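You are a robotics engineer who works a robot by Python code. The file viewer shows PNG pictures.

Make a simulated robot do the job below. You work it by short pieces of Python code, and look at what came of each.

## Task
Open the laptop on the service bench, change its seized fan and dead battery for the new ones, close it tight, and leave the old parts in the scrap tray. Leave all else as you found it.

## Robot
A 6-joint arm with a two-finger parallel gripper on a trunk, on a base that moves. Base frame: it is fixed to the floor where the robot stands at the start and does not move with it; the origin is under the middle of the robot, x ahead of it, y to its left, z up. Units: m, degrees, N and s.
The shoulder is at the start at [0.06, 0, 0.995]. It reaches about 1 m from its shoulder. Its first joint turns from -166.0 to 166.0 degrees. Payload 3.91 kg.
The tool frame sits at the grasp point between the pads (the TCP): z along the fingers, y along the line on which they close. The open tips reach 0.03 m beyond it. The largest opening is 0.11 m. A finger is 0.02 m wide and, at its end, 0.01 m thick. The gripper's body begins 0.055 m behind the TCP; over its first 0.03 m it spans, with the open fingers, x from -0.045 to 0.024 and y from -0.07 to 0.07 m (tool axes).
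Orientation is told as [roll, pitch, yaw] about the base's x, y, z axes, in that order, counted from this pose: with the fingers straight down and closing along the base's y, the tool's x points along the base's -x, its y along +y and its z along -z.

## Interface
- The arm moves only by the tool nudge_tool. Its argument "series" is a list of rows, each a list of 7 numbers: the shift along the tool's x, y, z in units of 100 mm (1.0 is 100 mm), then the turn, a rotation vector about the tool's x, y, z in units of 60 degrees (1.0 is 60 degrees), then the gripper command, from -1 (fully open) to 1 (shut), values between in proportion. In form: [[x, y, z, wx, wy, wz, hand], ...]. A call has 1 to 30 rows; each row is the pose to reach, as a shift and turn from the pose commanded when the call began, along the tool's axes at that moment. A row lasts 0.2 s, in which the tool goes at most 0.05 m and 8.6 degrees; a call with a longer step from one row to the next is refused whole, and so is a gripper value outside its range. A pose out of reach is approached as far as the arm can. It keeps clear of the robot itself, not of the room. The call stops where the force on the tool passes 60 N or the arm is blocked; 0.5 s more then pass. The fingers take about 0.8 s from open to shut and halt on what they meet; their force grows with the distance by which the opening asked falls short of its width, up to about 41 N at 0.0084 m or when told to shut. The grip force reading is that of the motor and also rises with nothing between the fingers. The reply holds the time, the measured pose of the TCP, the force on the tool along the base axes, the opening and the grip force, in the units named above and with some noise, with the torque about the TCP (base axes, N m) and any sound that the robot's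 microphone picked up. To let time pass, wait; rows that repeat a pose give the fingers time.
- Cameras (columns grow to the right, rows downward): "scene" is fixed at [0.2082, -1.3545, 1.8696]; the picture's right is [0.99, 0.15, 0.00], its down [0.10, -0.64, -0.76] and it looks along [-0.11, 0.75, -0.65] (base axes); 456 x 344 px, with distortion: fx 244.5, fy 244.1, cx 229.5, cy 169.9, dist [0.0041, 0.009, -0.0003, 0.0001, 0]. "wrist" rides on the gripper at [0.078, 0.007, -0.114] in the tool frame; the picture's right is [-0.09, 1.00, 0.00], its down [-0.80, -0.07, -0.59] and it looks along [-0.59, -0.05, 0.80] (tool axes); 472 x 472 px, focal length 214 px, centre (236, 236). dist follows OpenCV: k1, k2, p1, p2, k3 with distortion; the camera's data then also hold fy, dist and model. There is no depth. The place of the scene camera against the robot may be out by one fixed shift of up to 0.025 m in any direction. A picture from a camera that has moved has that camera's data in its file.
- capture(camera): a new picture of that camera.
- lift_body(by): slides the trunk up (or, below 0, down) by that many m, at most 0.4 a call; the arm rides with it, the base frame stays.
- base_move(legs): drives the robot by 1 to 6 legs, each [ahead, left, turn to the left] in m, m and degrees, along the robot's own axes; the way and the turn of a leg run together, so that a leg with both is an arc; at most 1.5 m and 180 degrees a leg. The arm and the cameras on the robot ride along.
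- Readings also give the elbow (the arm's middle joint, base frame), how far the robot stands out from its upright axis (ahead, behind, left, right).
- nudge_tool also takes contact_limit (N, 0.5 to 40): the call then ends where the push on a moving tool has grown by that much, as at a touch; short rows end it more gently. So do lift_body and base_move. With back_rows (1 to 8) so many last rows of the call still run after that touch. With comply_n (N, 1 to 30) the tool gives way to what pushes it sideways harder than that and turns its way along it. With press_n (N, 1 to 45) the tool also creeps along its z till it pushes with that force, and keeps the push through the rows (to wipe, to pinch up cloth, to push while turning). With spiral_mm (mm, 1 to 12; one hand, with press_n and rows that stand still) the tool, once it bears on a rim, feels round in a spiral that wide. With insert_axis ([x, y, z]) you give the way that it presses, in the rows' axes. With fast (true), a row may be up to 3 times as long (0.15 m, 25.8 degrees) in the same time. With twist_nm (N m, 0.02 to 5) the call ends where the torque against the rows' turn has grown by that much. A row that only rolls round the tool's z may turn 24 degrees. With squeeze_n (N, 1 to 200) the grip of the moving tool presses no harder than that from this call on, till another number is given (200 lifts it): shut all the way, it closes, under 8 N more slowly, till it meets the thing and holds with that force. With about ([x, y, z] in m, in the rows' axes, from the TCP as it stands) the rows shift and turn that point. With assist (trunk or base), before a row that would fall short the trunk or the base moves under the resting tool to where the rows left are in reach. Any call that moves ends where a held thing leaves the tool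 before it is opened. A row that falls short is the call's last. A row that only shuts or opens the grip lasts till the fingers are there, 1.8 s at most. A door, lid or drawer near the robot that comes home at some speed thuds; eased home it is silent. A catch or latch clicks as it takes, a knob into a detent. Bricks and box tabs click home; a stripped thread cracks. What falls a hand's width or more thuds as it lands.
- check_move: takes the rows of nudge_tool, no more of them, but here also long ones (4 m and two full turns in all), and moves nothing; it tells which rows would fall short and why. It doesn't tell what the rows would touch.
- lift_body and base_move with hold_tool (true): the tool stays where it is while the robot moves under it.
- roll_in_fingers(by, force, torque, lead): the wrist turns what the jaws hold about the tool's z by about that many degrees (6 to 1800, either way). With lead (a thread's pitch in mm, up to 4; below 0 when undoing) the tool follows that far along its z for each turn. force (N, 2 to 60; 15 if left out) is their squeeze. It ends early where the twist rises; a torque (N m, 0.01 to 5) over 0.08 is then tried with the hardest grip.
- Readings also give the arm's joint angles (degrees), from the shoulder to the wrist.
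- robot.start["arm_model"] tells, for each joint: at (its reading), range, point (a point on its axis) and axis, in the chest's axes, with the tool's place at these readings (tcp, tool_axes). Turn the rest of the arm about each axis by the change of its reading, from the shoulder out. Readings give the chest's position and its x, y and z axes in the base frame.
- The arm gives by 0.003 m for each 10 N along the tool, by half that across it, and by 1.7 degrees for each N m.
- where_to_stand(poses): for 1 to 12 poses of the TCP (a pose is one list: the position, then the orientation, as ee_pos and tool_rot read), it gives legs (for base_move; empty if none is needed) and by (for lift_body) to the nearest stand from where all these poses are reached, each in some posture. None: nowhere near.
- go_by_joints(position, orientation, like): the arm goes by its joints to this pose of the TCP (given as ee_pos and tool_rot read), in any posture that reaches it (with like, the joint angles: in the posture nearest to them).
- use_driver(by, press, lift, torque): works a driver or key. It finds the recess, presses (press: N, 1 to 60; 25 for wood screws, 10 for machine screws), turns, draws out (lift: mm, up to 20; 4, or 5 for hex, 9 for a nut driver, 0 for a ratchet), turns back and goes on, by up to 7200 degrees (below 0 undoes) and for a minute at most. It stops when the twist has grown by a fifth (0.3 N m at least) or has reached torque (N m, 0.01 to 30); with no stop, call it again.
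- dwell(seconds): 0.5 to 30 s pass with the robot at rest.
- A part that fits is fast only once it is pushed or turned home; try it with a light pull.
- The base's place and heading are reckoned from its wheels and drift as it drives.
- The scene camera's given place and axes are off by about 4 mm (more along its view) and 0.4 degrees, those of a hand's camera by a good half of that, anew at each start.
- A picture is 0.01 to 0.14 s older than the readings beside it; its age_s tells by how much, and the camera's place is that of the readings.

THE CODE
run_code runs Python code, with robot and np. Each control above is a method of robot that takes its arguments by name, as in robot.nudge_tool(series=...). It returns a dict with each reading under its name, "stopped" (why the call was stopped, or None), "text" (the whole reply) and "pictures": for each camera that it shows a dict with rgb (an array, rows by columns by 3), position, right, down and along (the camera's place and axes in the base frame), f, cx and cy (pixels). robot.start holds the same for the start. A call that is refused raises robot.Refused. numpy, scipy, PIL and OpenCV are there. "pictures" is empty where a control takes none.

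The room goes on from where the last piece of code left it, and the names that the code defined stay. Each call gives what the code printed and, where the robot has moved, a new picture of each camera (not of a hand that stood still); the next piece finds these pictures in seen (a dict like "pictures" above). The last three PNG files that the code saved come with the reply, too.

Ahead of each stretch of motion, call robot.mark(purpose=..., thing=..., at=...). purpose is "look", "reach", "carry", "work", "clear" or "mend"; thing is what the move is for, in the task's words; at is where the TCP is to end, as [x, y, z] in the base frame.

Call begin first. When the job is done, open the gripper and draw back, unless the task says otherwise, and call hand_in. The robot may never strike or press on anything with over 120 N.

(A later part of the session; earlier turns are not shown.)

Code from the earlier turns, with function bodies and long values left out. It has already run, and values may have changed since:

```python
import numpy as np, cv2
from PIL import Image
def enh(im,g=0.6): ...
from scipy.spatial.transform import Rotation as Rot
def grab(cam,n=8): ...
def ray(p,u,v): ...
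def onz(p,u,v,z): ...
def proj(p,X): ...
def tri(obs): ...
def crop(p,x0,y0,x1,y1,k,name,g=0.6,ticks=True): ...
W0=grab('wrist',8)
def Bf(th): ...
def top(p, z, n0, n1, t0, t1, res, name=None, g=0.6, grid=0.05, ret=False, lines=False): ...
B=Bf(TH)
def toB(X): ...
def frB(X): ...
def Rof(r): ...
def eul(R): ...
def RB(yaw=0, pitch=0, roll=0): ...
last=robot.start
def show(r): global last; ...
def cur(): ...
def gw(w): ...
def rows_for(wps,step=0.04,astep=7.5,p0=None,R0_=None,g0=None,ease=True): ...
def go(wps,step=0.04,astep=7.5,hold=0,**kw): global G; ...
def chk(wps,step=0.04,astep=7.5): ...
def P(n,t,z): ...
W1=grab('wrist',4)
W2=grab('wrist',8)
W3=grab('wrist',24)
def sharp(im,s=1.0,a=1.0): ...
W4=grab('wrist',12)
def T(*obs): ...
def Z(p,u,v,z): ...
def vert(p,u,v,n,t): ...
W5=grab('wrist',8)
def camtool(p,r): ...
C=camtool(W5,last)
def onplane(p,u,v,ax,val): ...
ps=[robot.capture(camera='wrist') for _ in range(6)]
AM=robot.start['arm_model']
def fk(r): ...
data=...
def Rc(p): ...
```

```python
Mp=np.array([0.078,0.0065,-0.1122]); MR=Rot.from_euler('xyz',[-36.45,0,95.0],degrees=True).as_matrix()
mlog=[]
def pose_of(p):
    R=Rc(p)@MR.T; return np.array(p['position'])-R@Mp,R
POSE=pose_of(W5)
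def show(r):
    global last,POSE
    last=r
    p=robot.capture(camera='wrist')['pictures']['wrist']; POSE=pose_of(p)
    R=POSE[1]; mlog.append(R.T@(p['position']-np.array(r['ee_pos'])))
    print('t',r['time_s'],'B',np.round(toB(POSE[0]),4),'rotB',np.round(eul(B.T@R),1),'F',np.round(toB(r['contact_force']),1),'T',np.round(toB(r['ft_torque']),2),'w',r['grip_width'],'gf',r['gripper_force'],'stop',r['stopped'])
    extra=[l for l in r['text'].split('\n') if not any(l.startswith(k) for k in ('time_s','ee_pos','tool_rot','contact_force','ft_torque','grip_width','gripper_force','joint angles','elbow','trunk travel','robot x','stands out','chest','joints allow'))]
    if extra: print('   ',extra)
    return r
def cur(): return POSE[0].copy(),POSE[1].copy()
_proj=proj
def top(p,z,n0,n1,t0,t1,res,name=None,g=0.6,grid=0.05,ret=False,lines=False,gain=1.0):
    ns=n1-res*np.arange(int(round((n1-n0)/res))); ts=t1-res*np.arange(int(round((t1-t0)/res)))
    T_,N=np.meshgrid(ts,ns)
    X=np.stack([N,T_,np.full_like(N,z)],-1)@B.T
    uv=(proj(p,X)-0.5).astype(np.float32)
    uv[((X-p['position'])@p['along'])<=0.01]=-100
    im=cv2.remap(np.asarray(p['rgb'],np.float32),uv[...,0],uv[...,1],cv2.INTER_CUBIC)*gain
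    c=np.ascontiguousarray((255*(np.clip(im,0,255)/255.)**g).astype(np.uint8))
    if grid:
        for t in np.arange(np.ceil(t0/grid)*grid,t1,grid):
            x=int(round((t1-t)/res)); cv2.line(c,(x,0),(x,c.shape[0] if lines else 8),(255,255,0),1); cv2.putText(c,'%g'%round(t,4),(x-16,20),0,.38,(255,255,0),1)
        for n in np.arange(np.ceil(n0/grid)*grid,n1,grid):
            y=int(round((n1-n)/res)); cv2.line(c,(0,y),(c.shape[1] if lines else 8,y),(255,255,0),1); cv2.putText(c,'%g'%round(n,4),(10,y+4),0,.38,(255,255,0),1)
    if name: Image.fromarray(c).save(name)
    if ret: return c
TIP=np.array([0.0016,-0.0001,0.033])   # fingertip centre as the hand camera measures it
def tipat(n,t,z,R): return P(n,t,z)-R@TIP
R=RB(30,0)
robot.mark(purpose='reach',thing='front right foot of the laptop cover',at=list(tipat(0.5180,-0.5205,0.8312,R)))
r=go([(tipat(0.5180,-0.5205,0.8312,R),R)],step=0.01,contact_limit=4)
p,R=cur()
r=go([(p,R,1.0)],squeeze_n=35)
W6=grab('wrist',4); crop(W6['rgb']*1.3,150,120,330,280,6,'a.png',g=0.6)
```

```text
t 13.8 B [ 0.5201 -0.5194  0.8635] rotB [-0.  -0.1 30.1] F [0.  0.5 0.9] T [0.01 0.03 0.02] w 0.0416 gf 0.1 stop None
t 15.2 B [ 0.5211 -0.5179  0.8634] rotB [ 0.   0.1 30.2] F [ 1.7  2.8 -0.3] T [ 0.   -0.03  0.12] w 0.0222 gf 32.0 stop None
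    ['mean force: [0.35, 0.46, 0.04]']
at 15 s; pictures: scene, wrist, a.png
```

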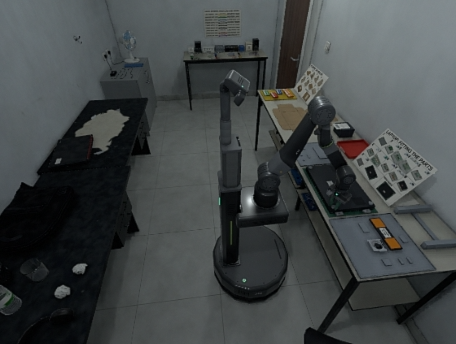

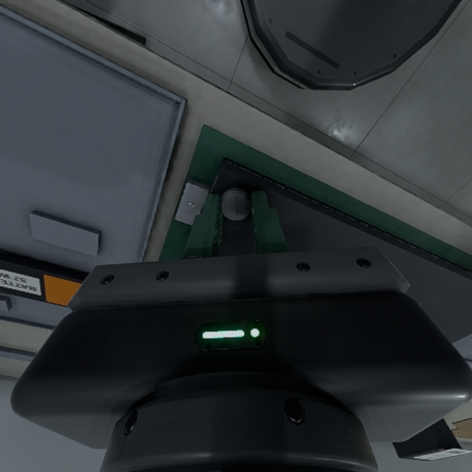

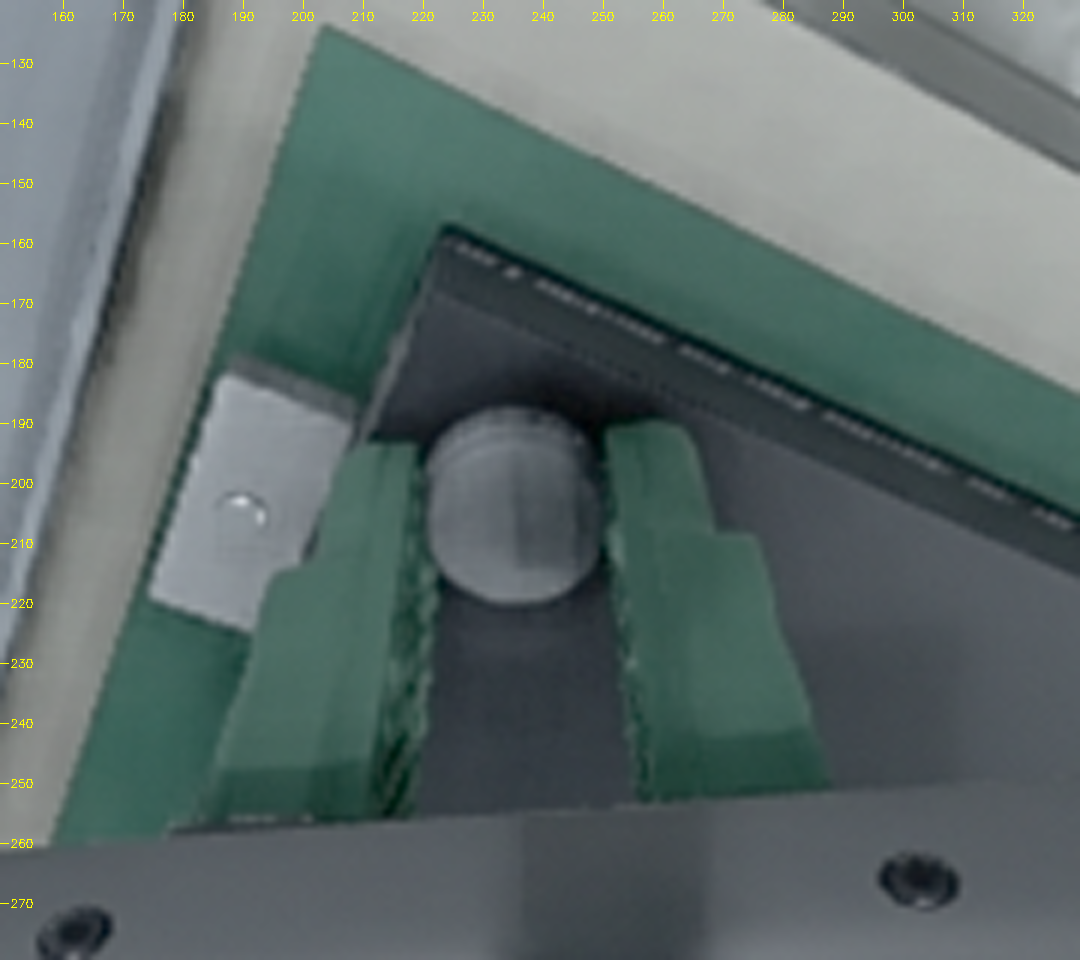

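```python
print(Z(W6,203.4,123.4,0.7996),Z(W6,222,168.5,0.8301),Z(W6,235.3,206.3,0.8387))
print(Z(W5,207.2,123.5,0.7996),Z(W5,225,163.3,0.8301))
p,R=cur()
robot.mark(purpose='work',thing='front right foot of the laptop cover',at=list(p+[0,0,0.012]))
r=go([(p+[0,0,0.012],R)],step=0.002,contact_limit=14)
W7=grab('wrist',4); crop(W7['rgb']*1.3,150,120,330,280,6,'a.png',g=0.6)
```

```text
[ 0.48496208 -0.56137477  0.7996    ] [ 0.49975311 -0.53849582  0.8301    ] [ 0.51814335 -0.51975044  0.8387    ]
[ 0.48464953 -0.56271237  0.7996    ] [ 0.49877653 -0.53942761  0.8301    ]
t 16.5 B [ 0.5211 -0.518   0.8635] rotB [ 0.2  0.1 30.2] F [ 0.8  0.4 -0.3] T [ 0.06  0.12 -0.11] w 0.0222 gf 32.1 stop stopped in row 4: the force on the tool changed by as much as was asked; the commanded pose now lies on the row's line, as far along as the tool got
    ["stopped in row 4: the force on the tool changed by as much as was asked; the commanded pose now lies on the row's line, as far along as the tool got"]
at 17 s; pictures: scene, wrist, a.png
```

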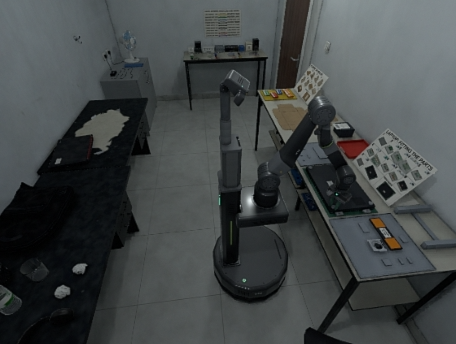

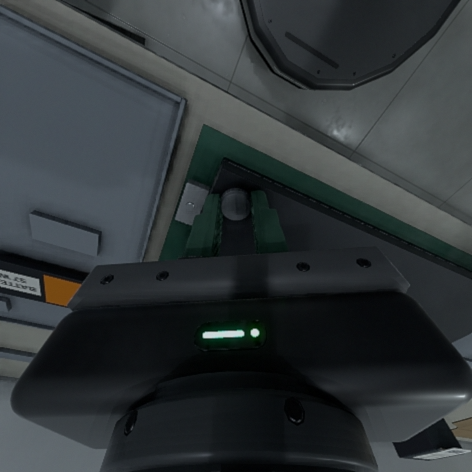

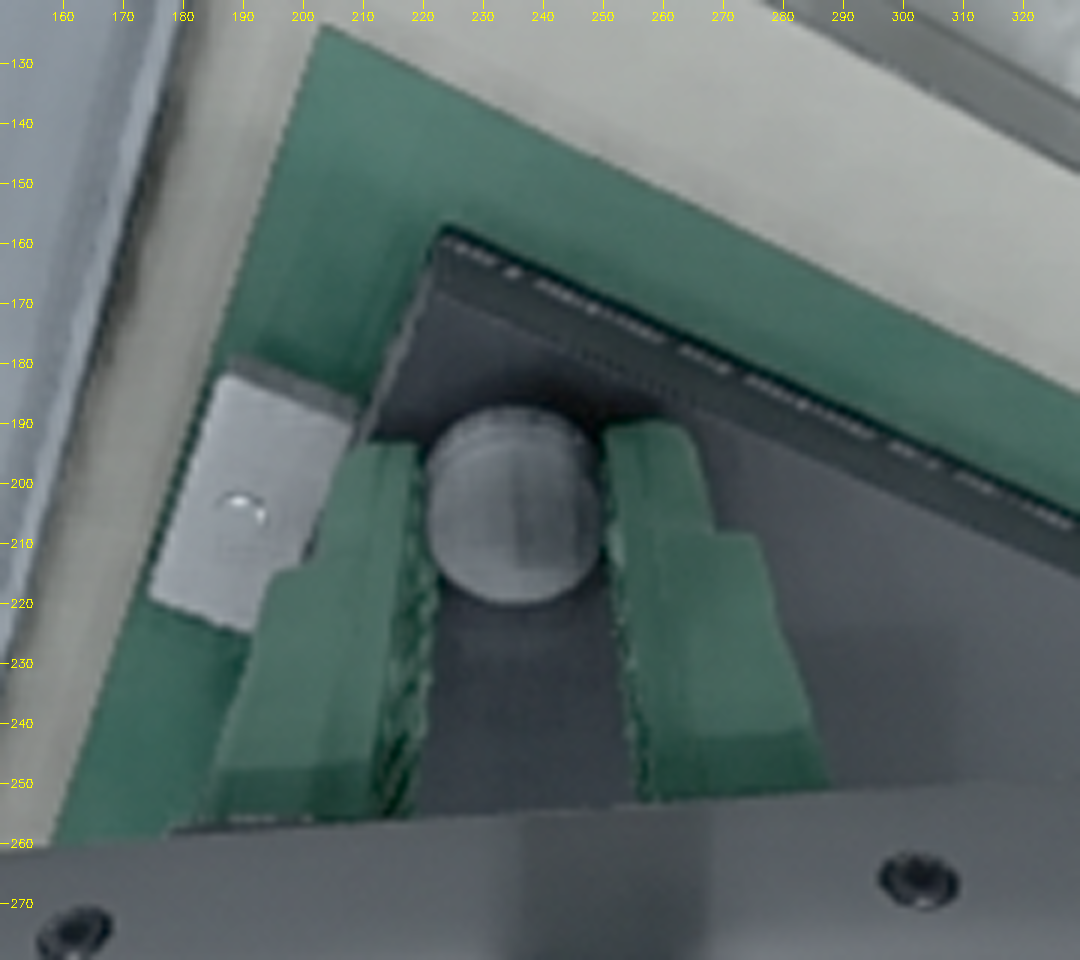

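```python
rows=[[0,0,0,0,0,-a/60,1.0] for a in (4,8,12,16,20,25,30,35,40)]
r=show(robot.nudge_tool(series=rows,twist_nm=0.3,about=[0.002,0,0.028]))
W8=grab('wrist',4); crop(W8['rgb']*1.3,150,120,330,280,6,'a.png',g=0.6)
```

```text
t 18.7 B [ 0.5196 -0.5183  0.8631] rotB [ 0.1 -0.4 70.2] F [0.3 5.  2.7] T [ 0.06 -0.06 -0.01] w 0.0222 gf 31.8 stop None
at 19 s; pictures: scene, wrist, a.png
```

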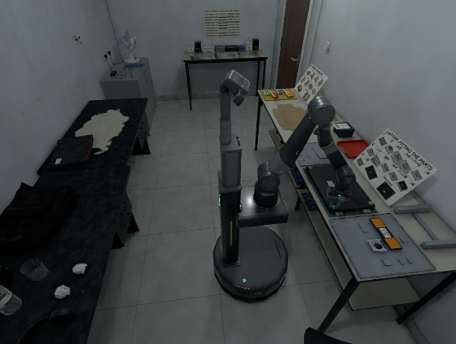

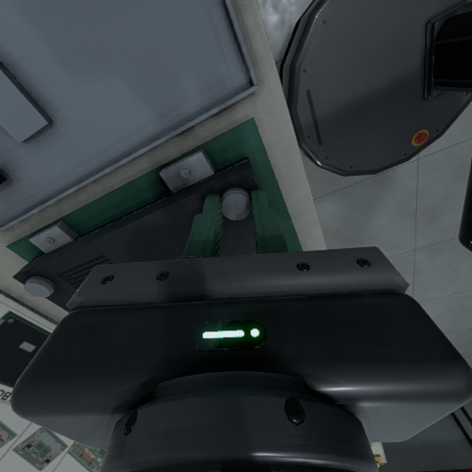

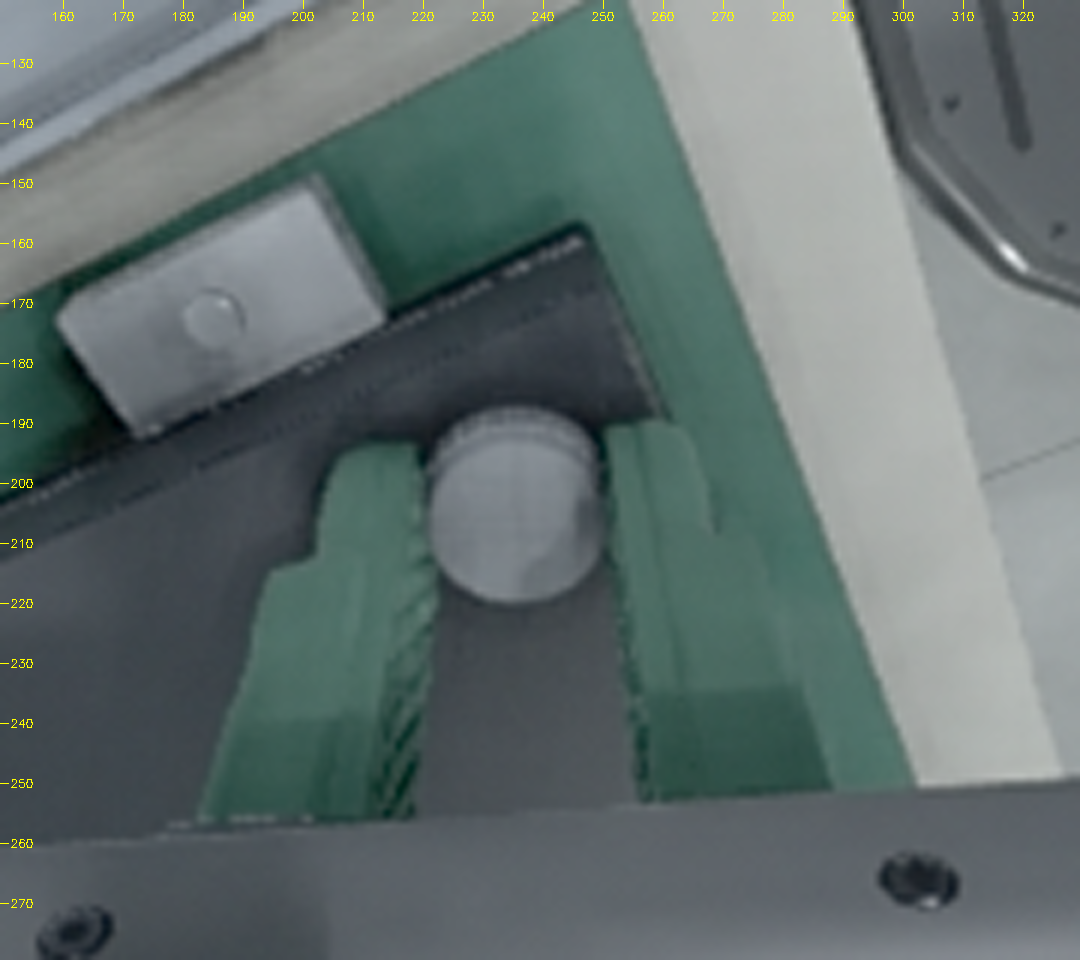

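```python
print(last['text'])
print(robot.dwell(seconds=0.5)['text'])
rows=[[-0.006*min(1,a/30),0,0,0,0,-a/60,1.0] for a in (10,20,32,44,56,68,80)]
rows+=[rows[-1]]*3
r=show(robot.nudge_tool(series=rows,twist_nm=0.3,about=[0.002,0,0.028]))
W9=grab('wrist',4); crop(W9['rgb']*1.3,150,120,330,280,6,'a.png',g=0.6)
```

```text
time_s: 18.7
ee_pos: [0.6412, -0.3572, 0.8631]
tool_rot: [0.2, -0.5, 86.0]
contact_force: [-1.1, 4.9, 2.7]
ft_torque: [0.07, -0.04, -0.01]
grip_width: 0.0222
gripper_force: 31.8
joint angles: [10.6, 32.6, 0.0, 109.6, 0.7, 37.9, -80.1]
elbow: [0.4547, -0.3141, 1.3837]
joints allow a turn about the tool's z of: [250.0, -90.0]
trunk travel left (down, up): [-0.41, 0.13]
robot x, y, heading: [0.2104, -0.3531, 17.1]
stands out: [0.479, 0.28, 0.28, 0.28]
chest position: [0.2089, -0.3531, 0.9947]
chest axes: [[0.9557, 0.2944, -0.0008], [-0.2944, 0.9557, 0.0], [0.0008, 0.0003, 1.0]]
time_s: 19.2
ee_pos: [0.6412, -0.3572, 0.8631]
tool_rot: [0.2, -0.5, 86.0]
contact_force: [0.1, 4.0, 1.6]
mean force: [-0.1, 3.78, 1.47]
ft_torque: [0.08, -0.01, 0.0]
grip_width: 0.0222
gripper_force: 31.9
joint angles: [10.6, 32.6, 0.0, 109.5, 0.7, 37.9, -80.2]
elbow: [0.4547, -0.3141, 1.3837]
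trunk travel left (down, up): [-0.41, 0.13]
robot x, y, heading: [0.2103, -0.3531, 17.1]
stands out: [0.479, 0.28, 0.28, 0.28]
chest position: [0.209, -0.3531, 0.9947]
chest axes: [[0.9557, 0.2944, -0.0009], [-0.2944, 0.9557, 0.0], [0.0008, 0.0003, 1.0]]
t 21.2 B [ 0.5171 -0.5184  0.864 ] rotB [ -0.3  -0.  150.3] F [3.3 3.4 1.5] T [ 0.05 -0.05  0.01] w 0.0222 gf 32.0 stop None
    ['mean force: [2.39, 4.3, 1.6]']
at 21 s; pictures: scene, wrist, a.png
```

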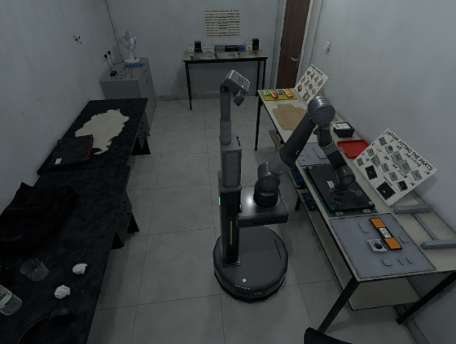

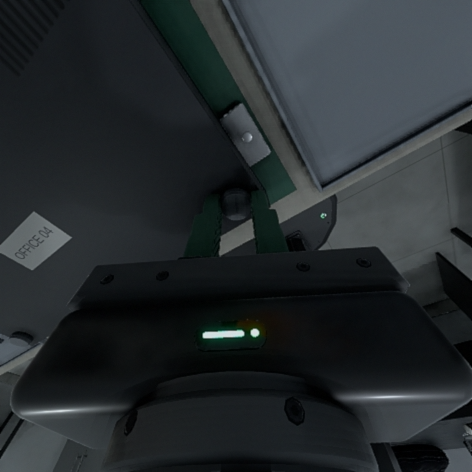

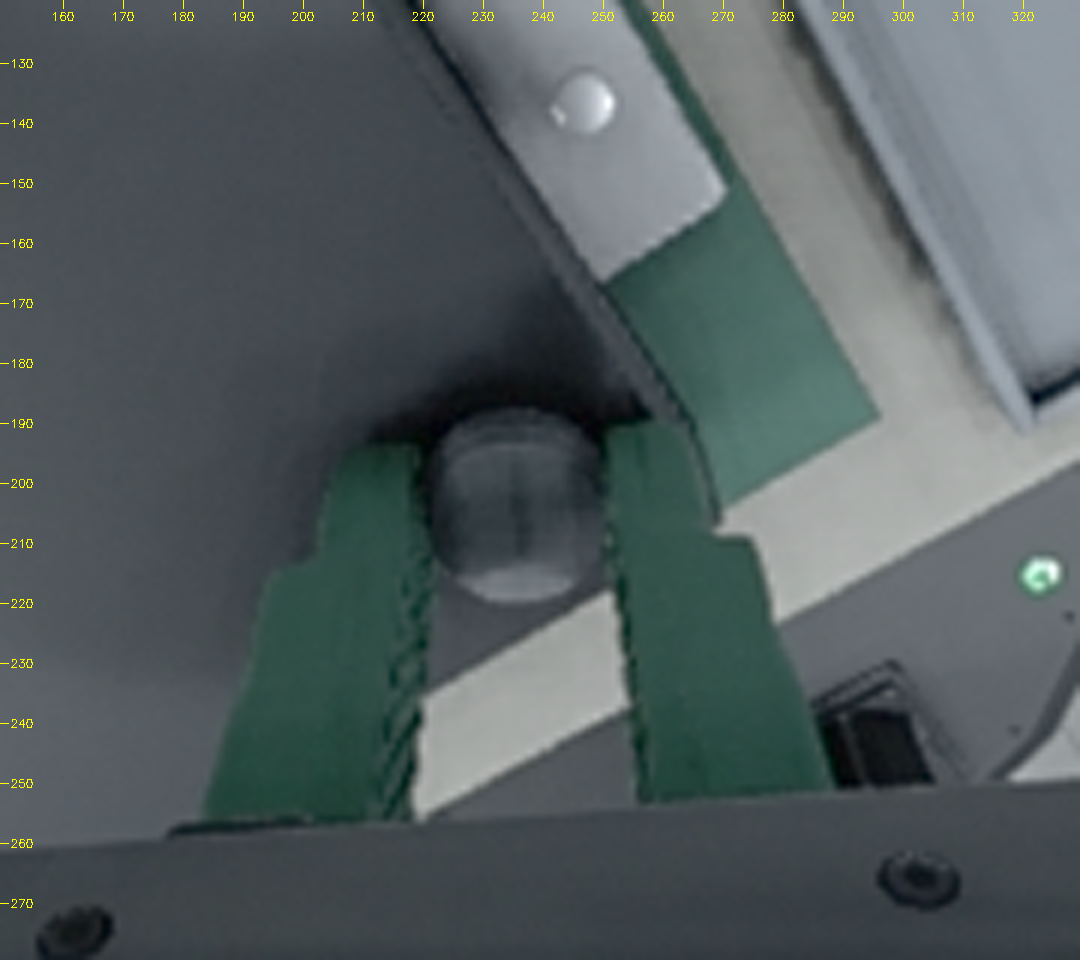

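```python
p,R=cur()
r=go([(p+[0,0,0.012],R)],step=0.002,contact_limit=8)
W10=grab('wrist',4); crop(W10['rgb']*1.3,150,120,330,280,6,'a.png',g=0.6)
```

```text
t 22.3 B [ 0.5176 -0.5193  0.8647] rotB [ -0.4  -0.  150.1] F [2.3 0.1 0.1] T [ 0.02 -0.1  -0.01] w 0.0222 gf 32.4 stop stopped in row 3: the force on the tool changed by as much as was asked; the commanded pose now lies on the row's line, as far along as the tool got
    ["stopped in row 3: the force on the tool changed by as much as was asked; the commanded pose now lies on the row's line, as far along as the tool got"]
at 22 s; pictures: scene, wrist, a.png
```

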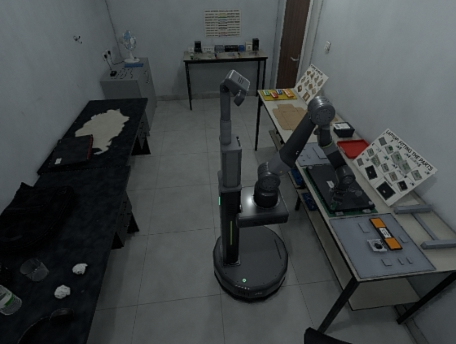

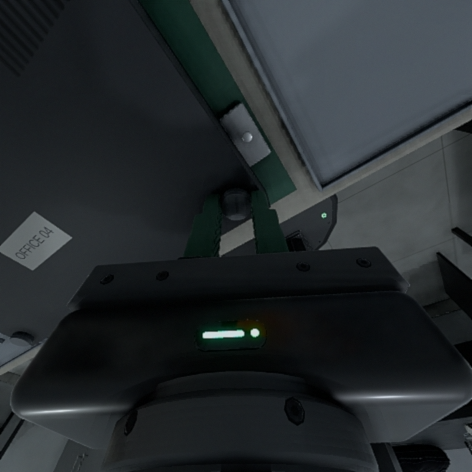

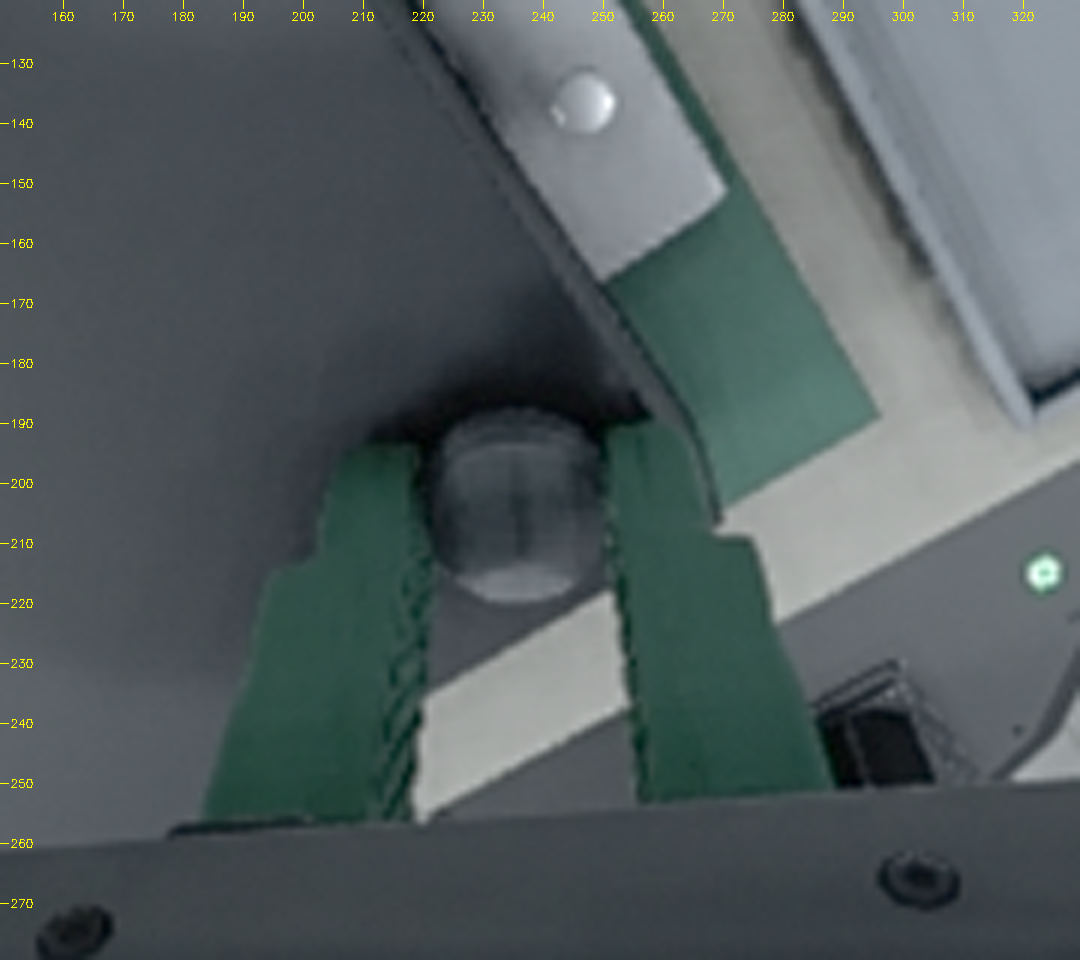

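```python
p,R=cur()
f=p+R@np.array([0.002,0,0])
Rn=RB(45,0)
rows=[[0,0,0,0,0,0,gw(0.034)]]
for a in np.linspace(0,105,6)[1:]:
    rows.append([0.02*min(1,a/42),0,0,0,0,a/60,gw(0.034)])
r=show(robot.nudge_tool(series=rows)); G=gw(0.034)
W11=grab('wrist',4); crop(W11['rgb']*1.3,150,120,330,280,6,'a.png',g=0.6)
r=show(robot.roll_in_fingers(by=-720,force=20,lead=-2))
W12=grab('wrist',4); crop(W12['rgb']*1.3,150,120,330,280,6,'b.png',g=0.6)
```

```text
t 24.4 B [ 0.5176 -0.5194  0.8647] rotB [-0.1 -0.1 44.8] F [-0.6  0.1 -0.5] T [-0.04  0.01 -0.01] w 0.0341 gf 0.0 stop None
t 80.4 B [ 0.5182 -0.52    0.8672] rotB [ 1.1 -0.8 45. ] F [-0.8 -0.1  0.2] T [-0.    0.03  0.  ] w 0.0351 gf 0.1 stop None
    ['mean force: [0.25, 0.24, -0.24]', 'fingers rolled: -720.0', 'strokes: 6']
at 80 s; pictures: scene, wrist, a.png, b.png
```

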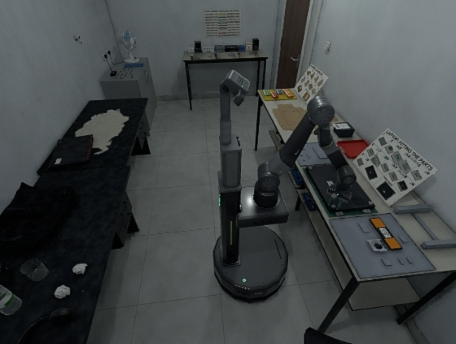

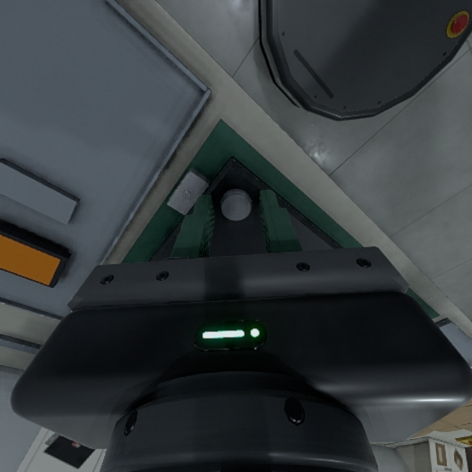

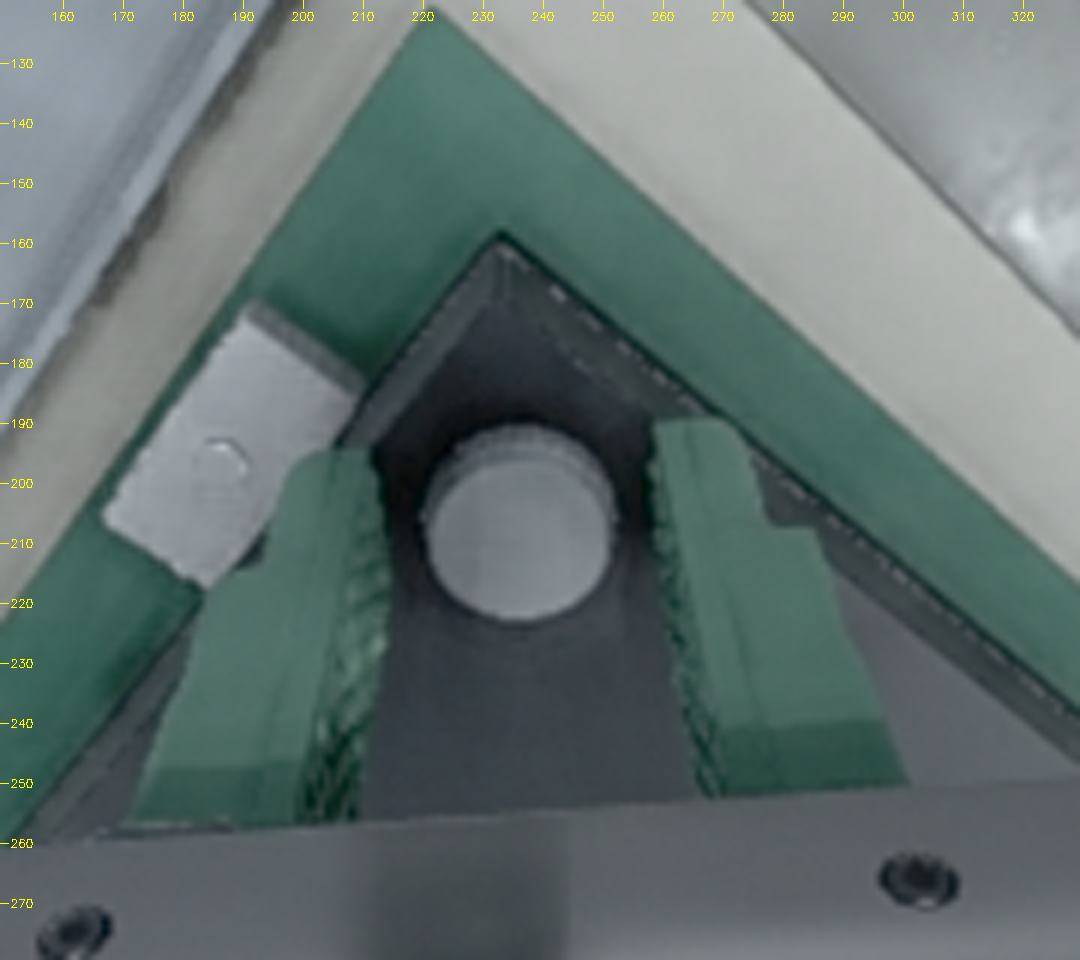

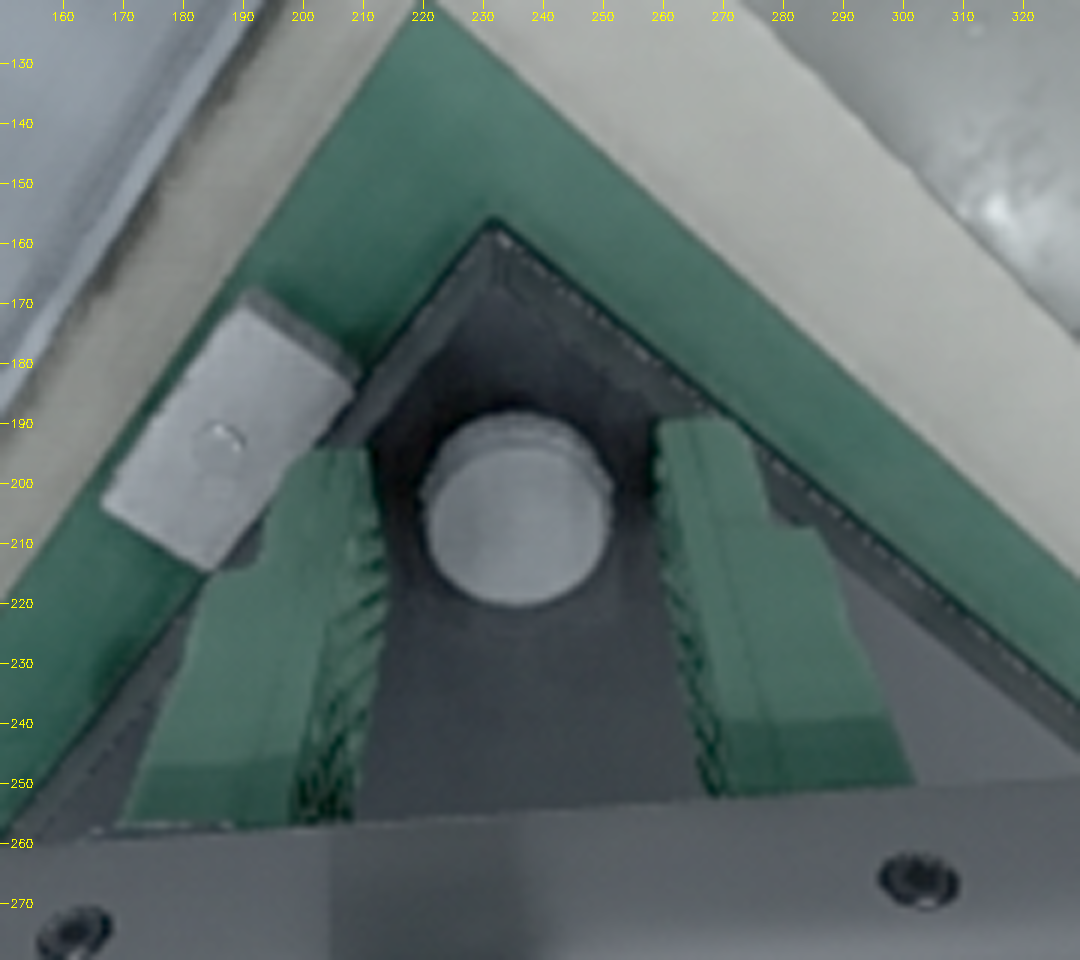

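```python
ims=[top(W,0.8301,0.485,0.545,-0.565,-0.495,0.0001,grid=0.01,ret=True,gain=1.5) for W in (W6,W11,W12,W10)]
Image.fromarray(np.vstack([np.hstack(ims[:2]),np.hstack(ims[2:])])).save('a.png')
print(last['text'])
```

```text
time_s: 80.4
ee_pos: [0.6398, -0.3612, 0.8672]
tool_rot: [1.0, -0.9, 60.8]
contact_force: [-0.7, -0.3, 0.2]
mean force: [0.25, 0.24, -0.24]
ft_torque: [-0.01, 0.03, 0.0]
grip_width: 0.0351
gripper_force: 0.1
joint angles: [11.4, 32.0, 0.0, 109.0, 2.0, 39.4, -56.6]
elbow: [0.4458, -0.3165, 1.3866]
trunk travel left (down, up): [-0.41, 0.13]
robot x, y, heading: [0.2103, -0.3531, 17.1]
stands out: [0.481, 0.28, 0.28, 0.28]
chest position: [0.209, -0.3535, 0.9947]
chest axes: [[0.9557, 0.2943, -0.0008], [-0.2943, 0.9557, 0.0004], [0.0009, -0.0001, 1.0]]
fingers rolled: -720.0
strokes: 6
at 80 s; pictures: a.png
```

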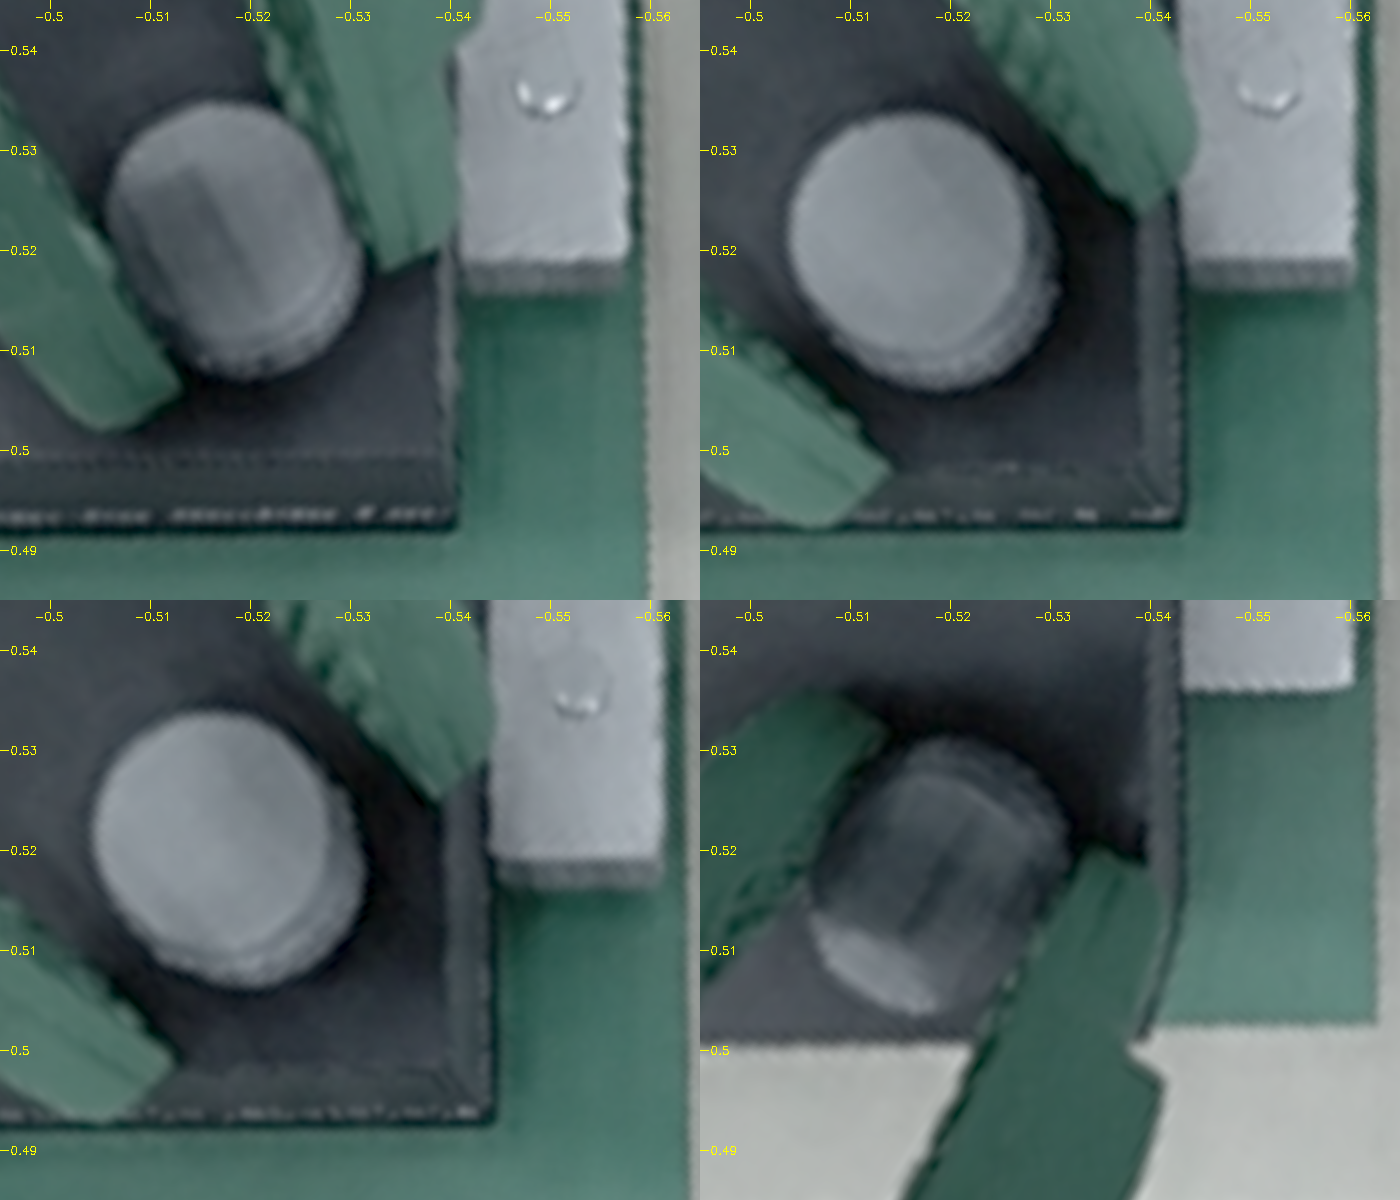

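```python
from scipy.optimize import least_squares
def gray(p): return np.asarray(p['rgb'],np.float32).mean(2)
def track(pa,pb,pts,win=11,guess=None):
    a=np.clip(gray(pa)*2,0,255).astype(np.uint8); b=np.clip(gray(pb)*2,0,255).astype(np.uint8)
    pts=np.array(pts,np.float32).reshape(-1,1,2)
    g=pts.copy() if guess is None else np.array(guess,np.float32).reshape(-1,1,2)
    q,st,er=cv2.calcOpticalFlowPyrLK(a,b,pts,g,winSize=(win,win),maxLevel=1,flags=cv2.OPTFLOW_USE_INITIAL_FLOW,criteria=(3,50,0.001))
    return q.reshape(-1,2)
def moved(p,x):
    q=dict(p);Q=Rot.from_rotvec(x[3:]).as_matrix()
    q['position']=p['position']+x[:3]
    for k in('right','down','along'): q[k]=Q@p[k]
    return q
def outline(p,c0,z,r0,angs,sgn=-1,span=0.002):
    # sub-pixel edge points of a disc at height z; returns B-frame xy
    g=gray(p);out=[]
    rs=np.linspace(r0-span,r0+span,81)
    for a in np.radians(angs):
        X=np.stack([c0[0]+rs*np.cos(a),c0[1]+rs*np.sin(a),np.full_like(rs,z)],-1)@B.T
        uv=(proj(p,X)-.5).astype(np.float32)
        v=cv2.remap(g,uv[None,:,0],uv[None,:,1],cv2.INTER_CUBIC)[0]
        d=sgn*np.gradient(cv2.GaussianBlur(v[None].astype(np.float64),(0,0),4)[0]); i=np.argmax(d[5:-5])+5
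        out.append([c0[0]+rs[i]*np.cos(a),c0[1]+rs[i]*np.sin(a)])
    return np.array(out)
def circ(pts,r=None):
    f=lambda x:np.linalg.norm(pts-x[:2],axis=1)-(x[2] if r is None else r)
    s=least_squares(f,[*pts.mean(0),0.012],loss='soft_l1',f_scale=0.0002); return s.x,np.std(s.fun)
pts=[(221.5,121),(190.5,171.5),(166.5,206),(233,158.5),(186.5,196),(210,91),(78,203),(69,224)]
zs=[0.7996,0.8097,0.8097,0.801,0.812,0.806,0.808,0.808]
q=track(W11,W12,pts,guess=np.array(pts)+[-.5,-2.5]); print(q-pts)
X=np.array([onz(W11,u+.5,v+.5,z) for (u,v),z in zip(pts,zs)])
s=least_squares(lambda x:np.r_[(proj(moved(W12,x),X)-.5-q).ravel()/0.15,x[:3]/0.0009,x[3:]/0.002],np.zeros(6),loss='soft_l1')
print(s.x,np.round(s.fun*.15,2)); W12c=moved(W12,s.x)
for W in (W5,W11,W12c):
    c,e=circ(outline(W,(0.5178,-0.5197),0.8387,0.0115,np.arange(-50,140,5)),None); print(np.round(c,5),e)
```

```text
[[-1.04840088 -1.97393036]
 [-0.59831238 -1.99803162]
 [-0.18144226 -2.43000793]
 [-1.00369263 -2.10238647]
 [-1.13069153 -3.22370911]
 [-0.65460205 -1.28199768]
 [-0.37023926 -1.75154114]
 [-0.39317322 -1.90231323]]
[-8.92747016e-04  1.77809679e-04  1.69392334e-03 -1.86985639e-05
 -1.82526620e-03 -6.47643350e-04] [ 0.04  0.24  0.18 -0.22 -0.06 -0.01 -0.14 -0.12  0.8   0.76 -0.06 -0.03
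 -0.01 -0.11 -0.08  0.08 -0.15  0.03  0.28 -0.   -0.14 -0.05]
[ 0.51791 -0.52053  0.01142] 0.000187904977075492
[ 0.51804 -0.51903  0.01108] 9.85646932254276e-05
[ 0.51844 -0.51859  0.01118] 0.00017690714498052736
at 80 s; pictures: none, as the robot has not moved
```

```python
CB=np.array([0.0016,-0.0001,0.0]); TIP=np.array([0,0,0.033])
_grab=grab
def fixcam(p):
    q=dict(p); q['position']=np.array(p['position'])-pose_of(p)[1]@CB; q['fixed']=True; return q
def grab(cam='wrist',n=6):
    p=_grab(cam,n); return fixcam(p) if cam=='wrist' else p
def yawB(): 
    return eul(B.T@cur()[1])[2]
def j7(): return last['joint angles'][6]
def swing(ang,pos=None,g=None,level=True,per=23,tail=0,**kw):
    """turn about the vertical by ang (deg, + = anticlockwise from above), ending at pos"""
    global G
    p0,R=cur(); g=G if g is None else g
    pos=p0 if pos is None else np.asarray(pos)
    Rl=RB(yawB(),0) if level else R
    n=int(np.ceil(abs(ang)/per)); rows=[]; prev=np.zeros(3)
    angs=list(np.linspace(0,ang,n+1)[1:])
    if level: angs=[0.0]+angs
    for i,a in enumerate(angs):
        if level:
            rv=Rot.from_matrix(R.T@Rl@Rot.from_euler('z',-a,degrees=True).as_matrix()).as_rotvec()
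            th=np.linalg.norm(rv)
            if th>1e-6:
                alt=rv-2*np.pi*rv/th
                if np.linalg.norm(alt-prev)<np.linalg.norm(rv-prev): rv=alt
            prev=rv
        else: rv=np.array([0,0,-np.radians(a)])
        s=R.T@(pos-p0)*(1.0 if level else min(1,(i+1)/3))
        rows.append([float(x) for x in (*s*10,*np.degrees(rv)/60,g)])
    rows+=[rows[-1]]*tail
    r=robot.nudge_tool(series=rows,**kw); G=g
    return show(r)
def grip(g=1.0,**kw):
    global G
    r=robot.nudge_tool(series=[[0,0,0,0,0,0,float(g)]],**kw); G=g; return show(r)
G=gw(0.035)
FR=np.array([0.5192,-0.5189])
r=swing(-(160-j7()),P(*FR,0.8652))
Wa=grab(); print(j7())
r=grip(1.0,squeeze_n=30)
r=swing(320,cur()[0]+[0,0,0.002],level=False,tail=3,twist_nm=0.3)
Wb=grab()
crop(Wa['rgb']*1.3,150,120,330,280,6,'a.png',g=0.6);crop(Wb['rgb']*1.3,150,120,330,280,6,'b.png',g=0.6)
```

```text
t 83.1 B [ 0.5179 -0.5203  0.8662] rotB [ 1.000e-01  2.000e-01 -1.718e+02] F [ 0.3 -0.3  0. ] T [-0.01  0.05  0.  ] w 0.0351 gf 0.1 stop None
162.7
t 84.6 B [ 0.517  -0.5203  0.8648] rotB [-2.000e-01 -1.000e-01 -1.716e+02] F [-1.3  2.7 -0.3] T [0.04 0.02 0.03] w 0.0223 gf 22.5 stop None
    ['mean force: [-0.5, 0.41, -0.05]']
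t 88.1 B [ 0.5175 -0.5186  0.8664] rotB [  0.2  -0.2 148.5] F [-2.7 -2.1 -3.1] T [ 0.02  0.04 -0.02] w 0.0223 gf 22.5 stop None
    ['mean force: [-2.24, -3.47, -3.55]']
at 88 s; pictures: scene, wrist, a.png, b.png
```

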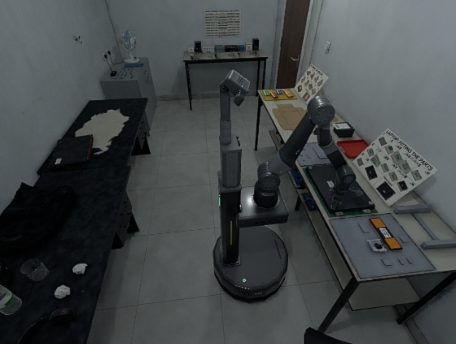

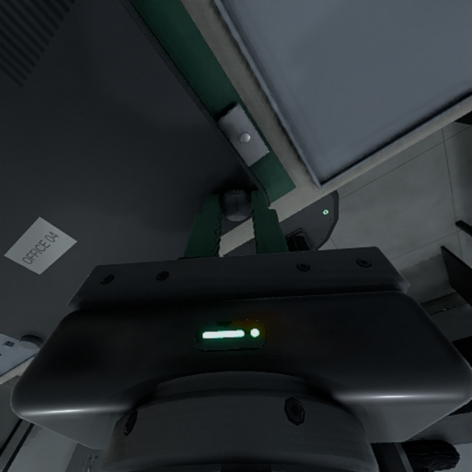

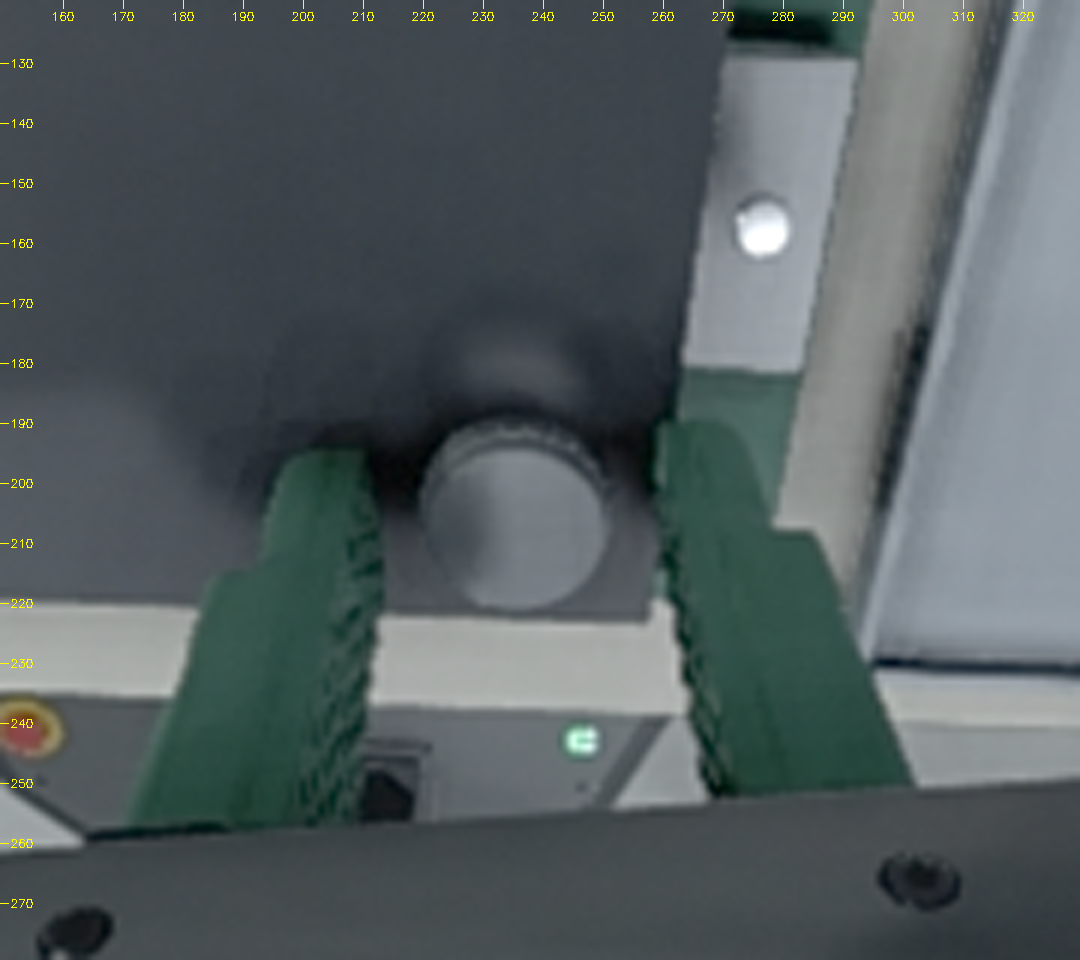

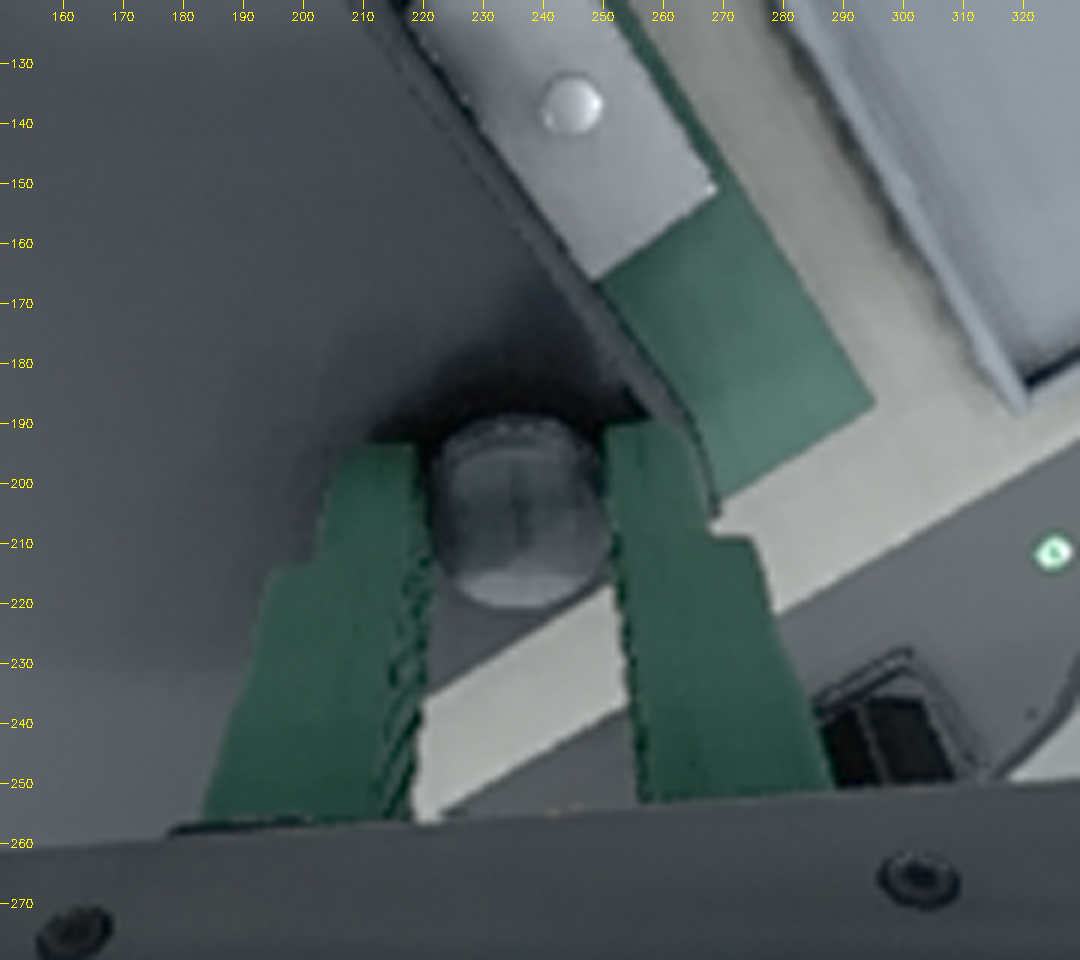

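```python
def stroke(ang,dz_back,dz_turn,wopen=0.034,sq=30,tw=0.3,back=None):
    """open, swing the wrist back, grip, turn by ang (+ undoes)"""
    global G
    back=-ang if back is None else back
    n=int(np.ceil(abs(back)/23.5))
    rows=[[0,0,0,0,0,0,gw(wopen)]]+[[0,0,-dz_back*10*i/n,0,0,-back*i/n/60,gw(wopen)] for i in range(1,n+1)]
    rows.append(rows[-1][:6]+[1.0])
    r=robot.nudge_tool(series=rows,squeeze_n=sq)
    if r['stopped']: return show(r)
    n=int(np.ceil(abs(ang)/23.5))
    rows=[[0,0,-dz_turn*10*min(1,i/5),0,0,-ang*i/n/60,1.0] for i in range(1,n+1)]
    rows+=[rows[-1]]*3
    G=1.0
    return show(robot.nudge_tool(series=rows,twist_nm=tw))
def meanF(r): return toB(r.get('mean force',r['contact_force']))
Ws=[Wb]
for k in range(3):
    r=stroke(322,-0.0016,0.0023); Ws.append(grab())
    if r['stopped'] or meanF(r)[2]>-1.5: break
Image.fromarray(np.hstack([top(W,0.8301,0.485,0.545,-0.565,-0.495,0.0002,grid=0.01,ret=True,gain=1.5) for W in Ws])).save('a.png')
crop(Ws[-1]['rgb']*1.3,150,120,330,280,6,'b.png',g=0.6)
```

```text
t 97.5 B [ 0.5195 -0.5182  0.8685] rotB [1.000e-01 2.000e-01 1.488e+02] F [-0.1 -3.8  0.2] T [-0.08  0.01  0.03] w 0.0222 gf 24.4 stop None
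    ['mean force: [0.44, -2.3, 0.2]']
at 98 s; pictures: scene, wrist, a.png, b.png
```

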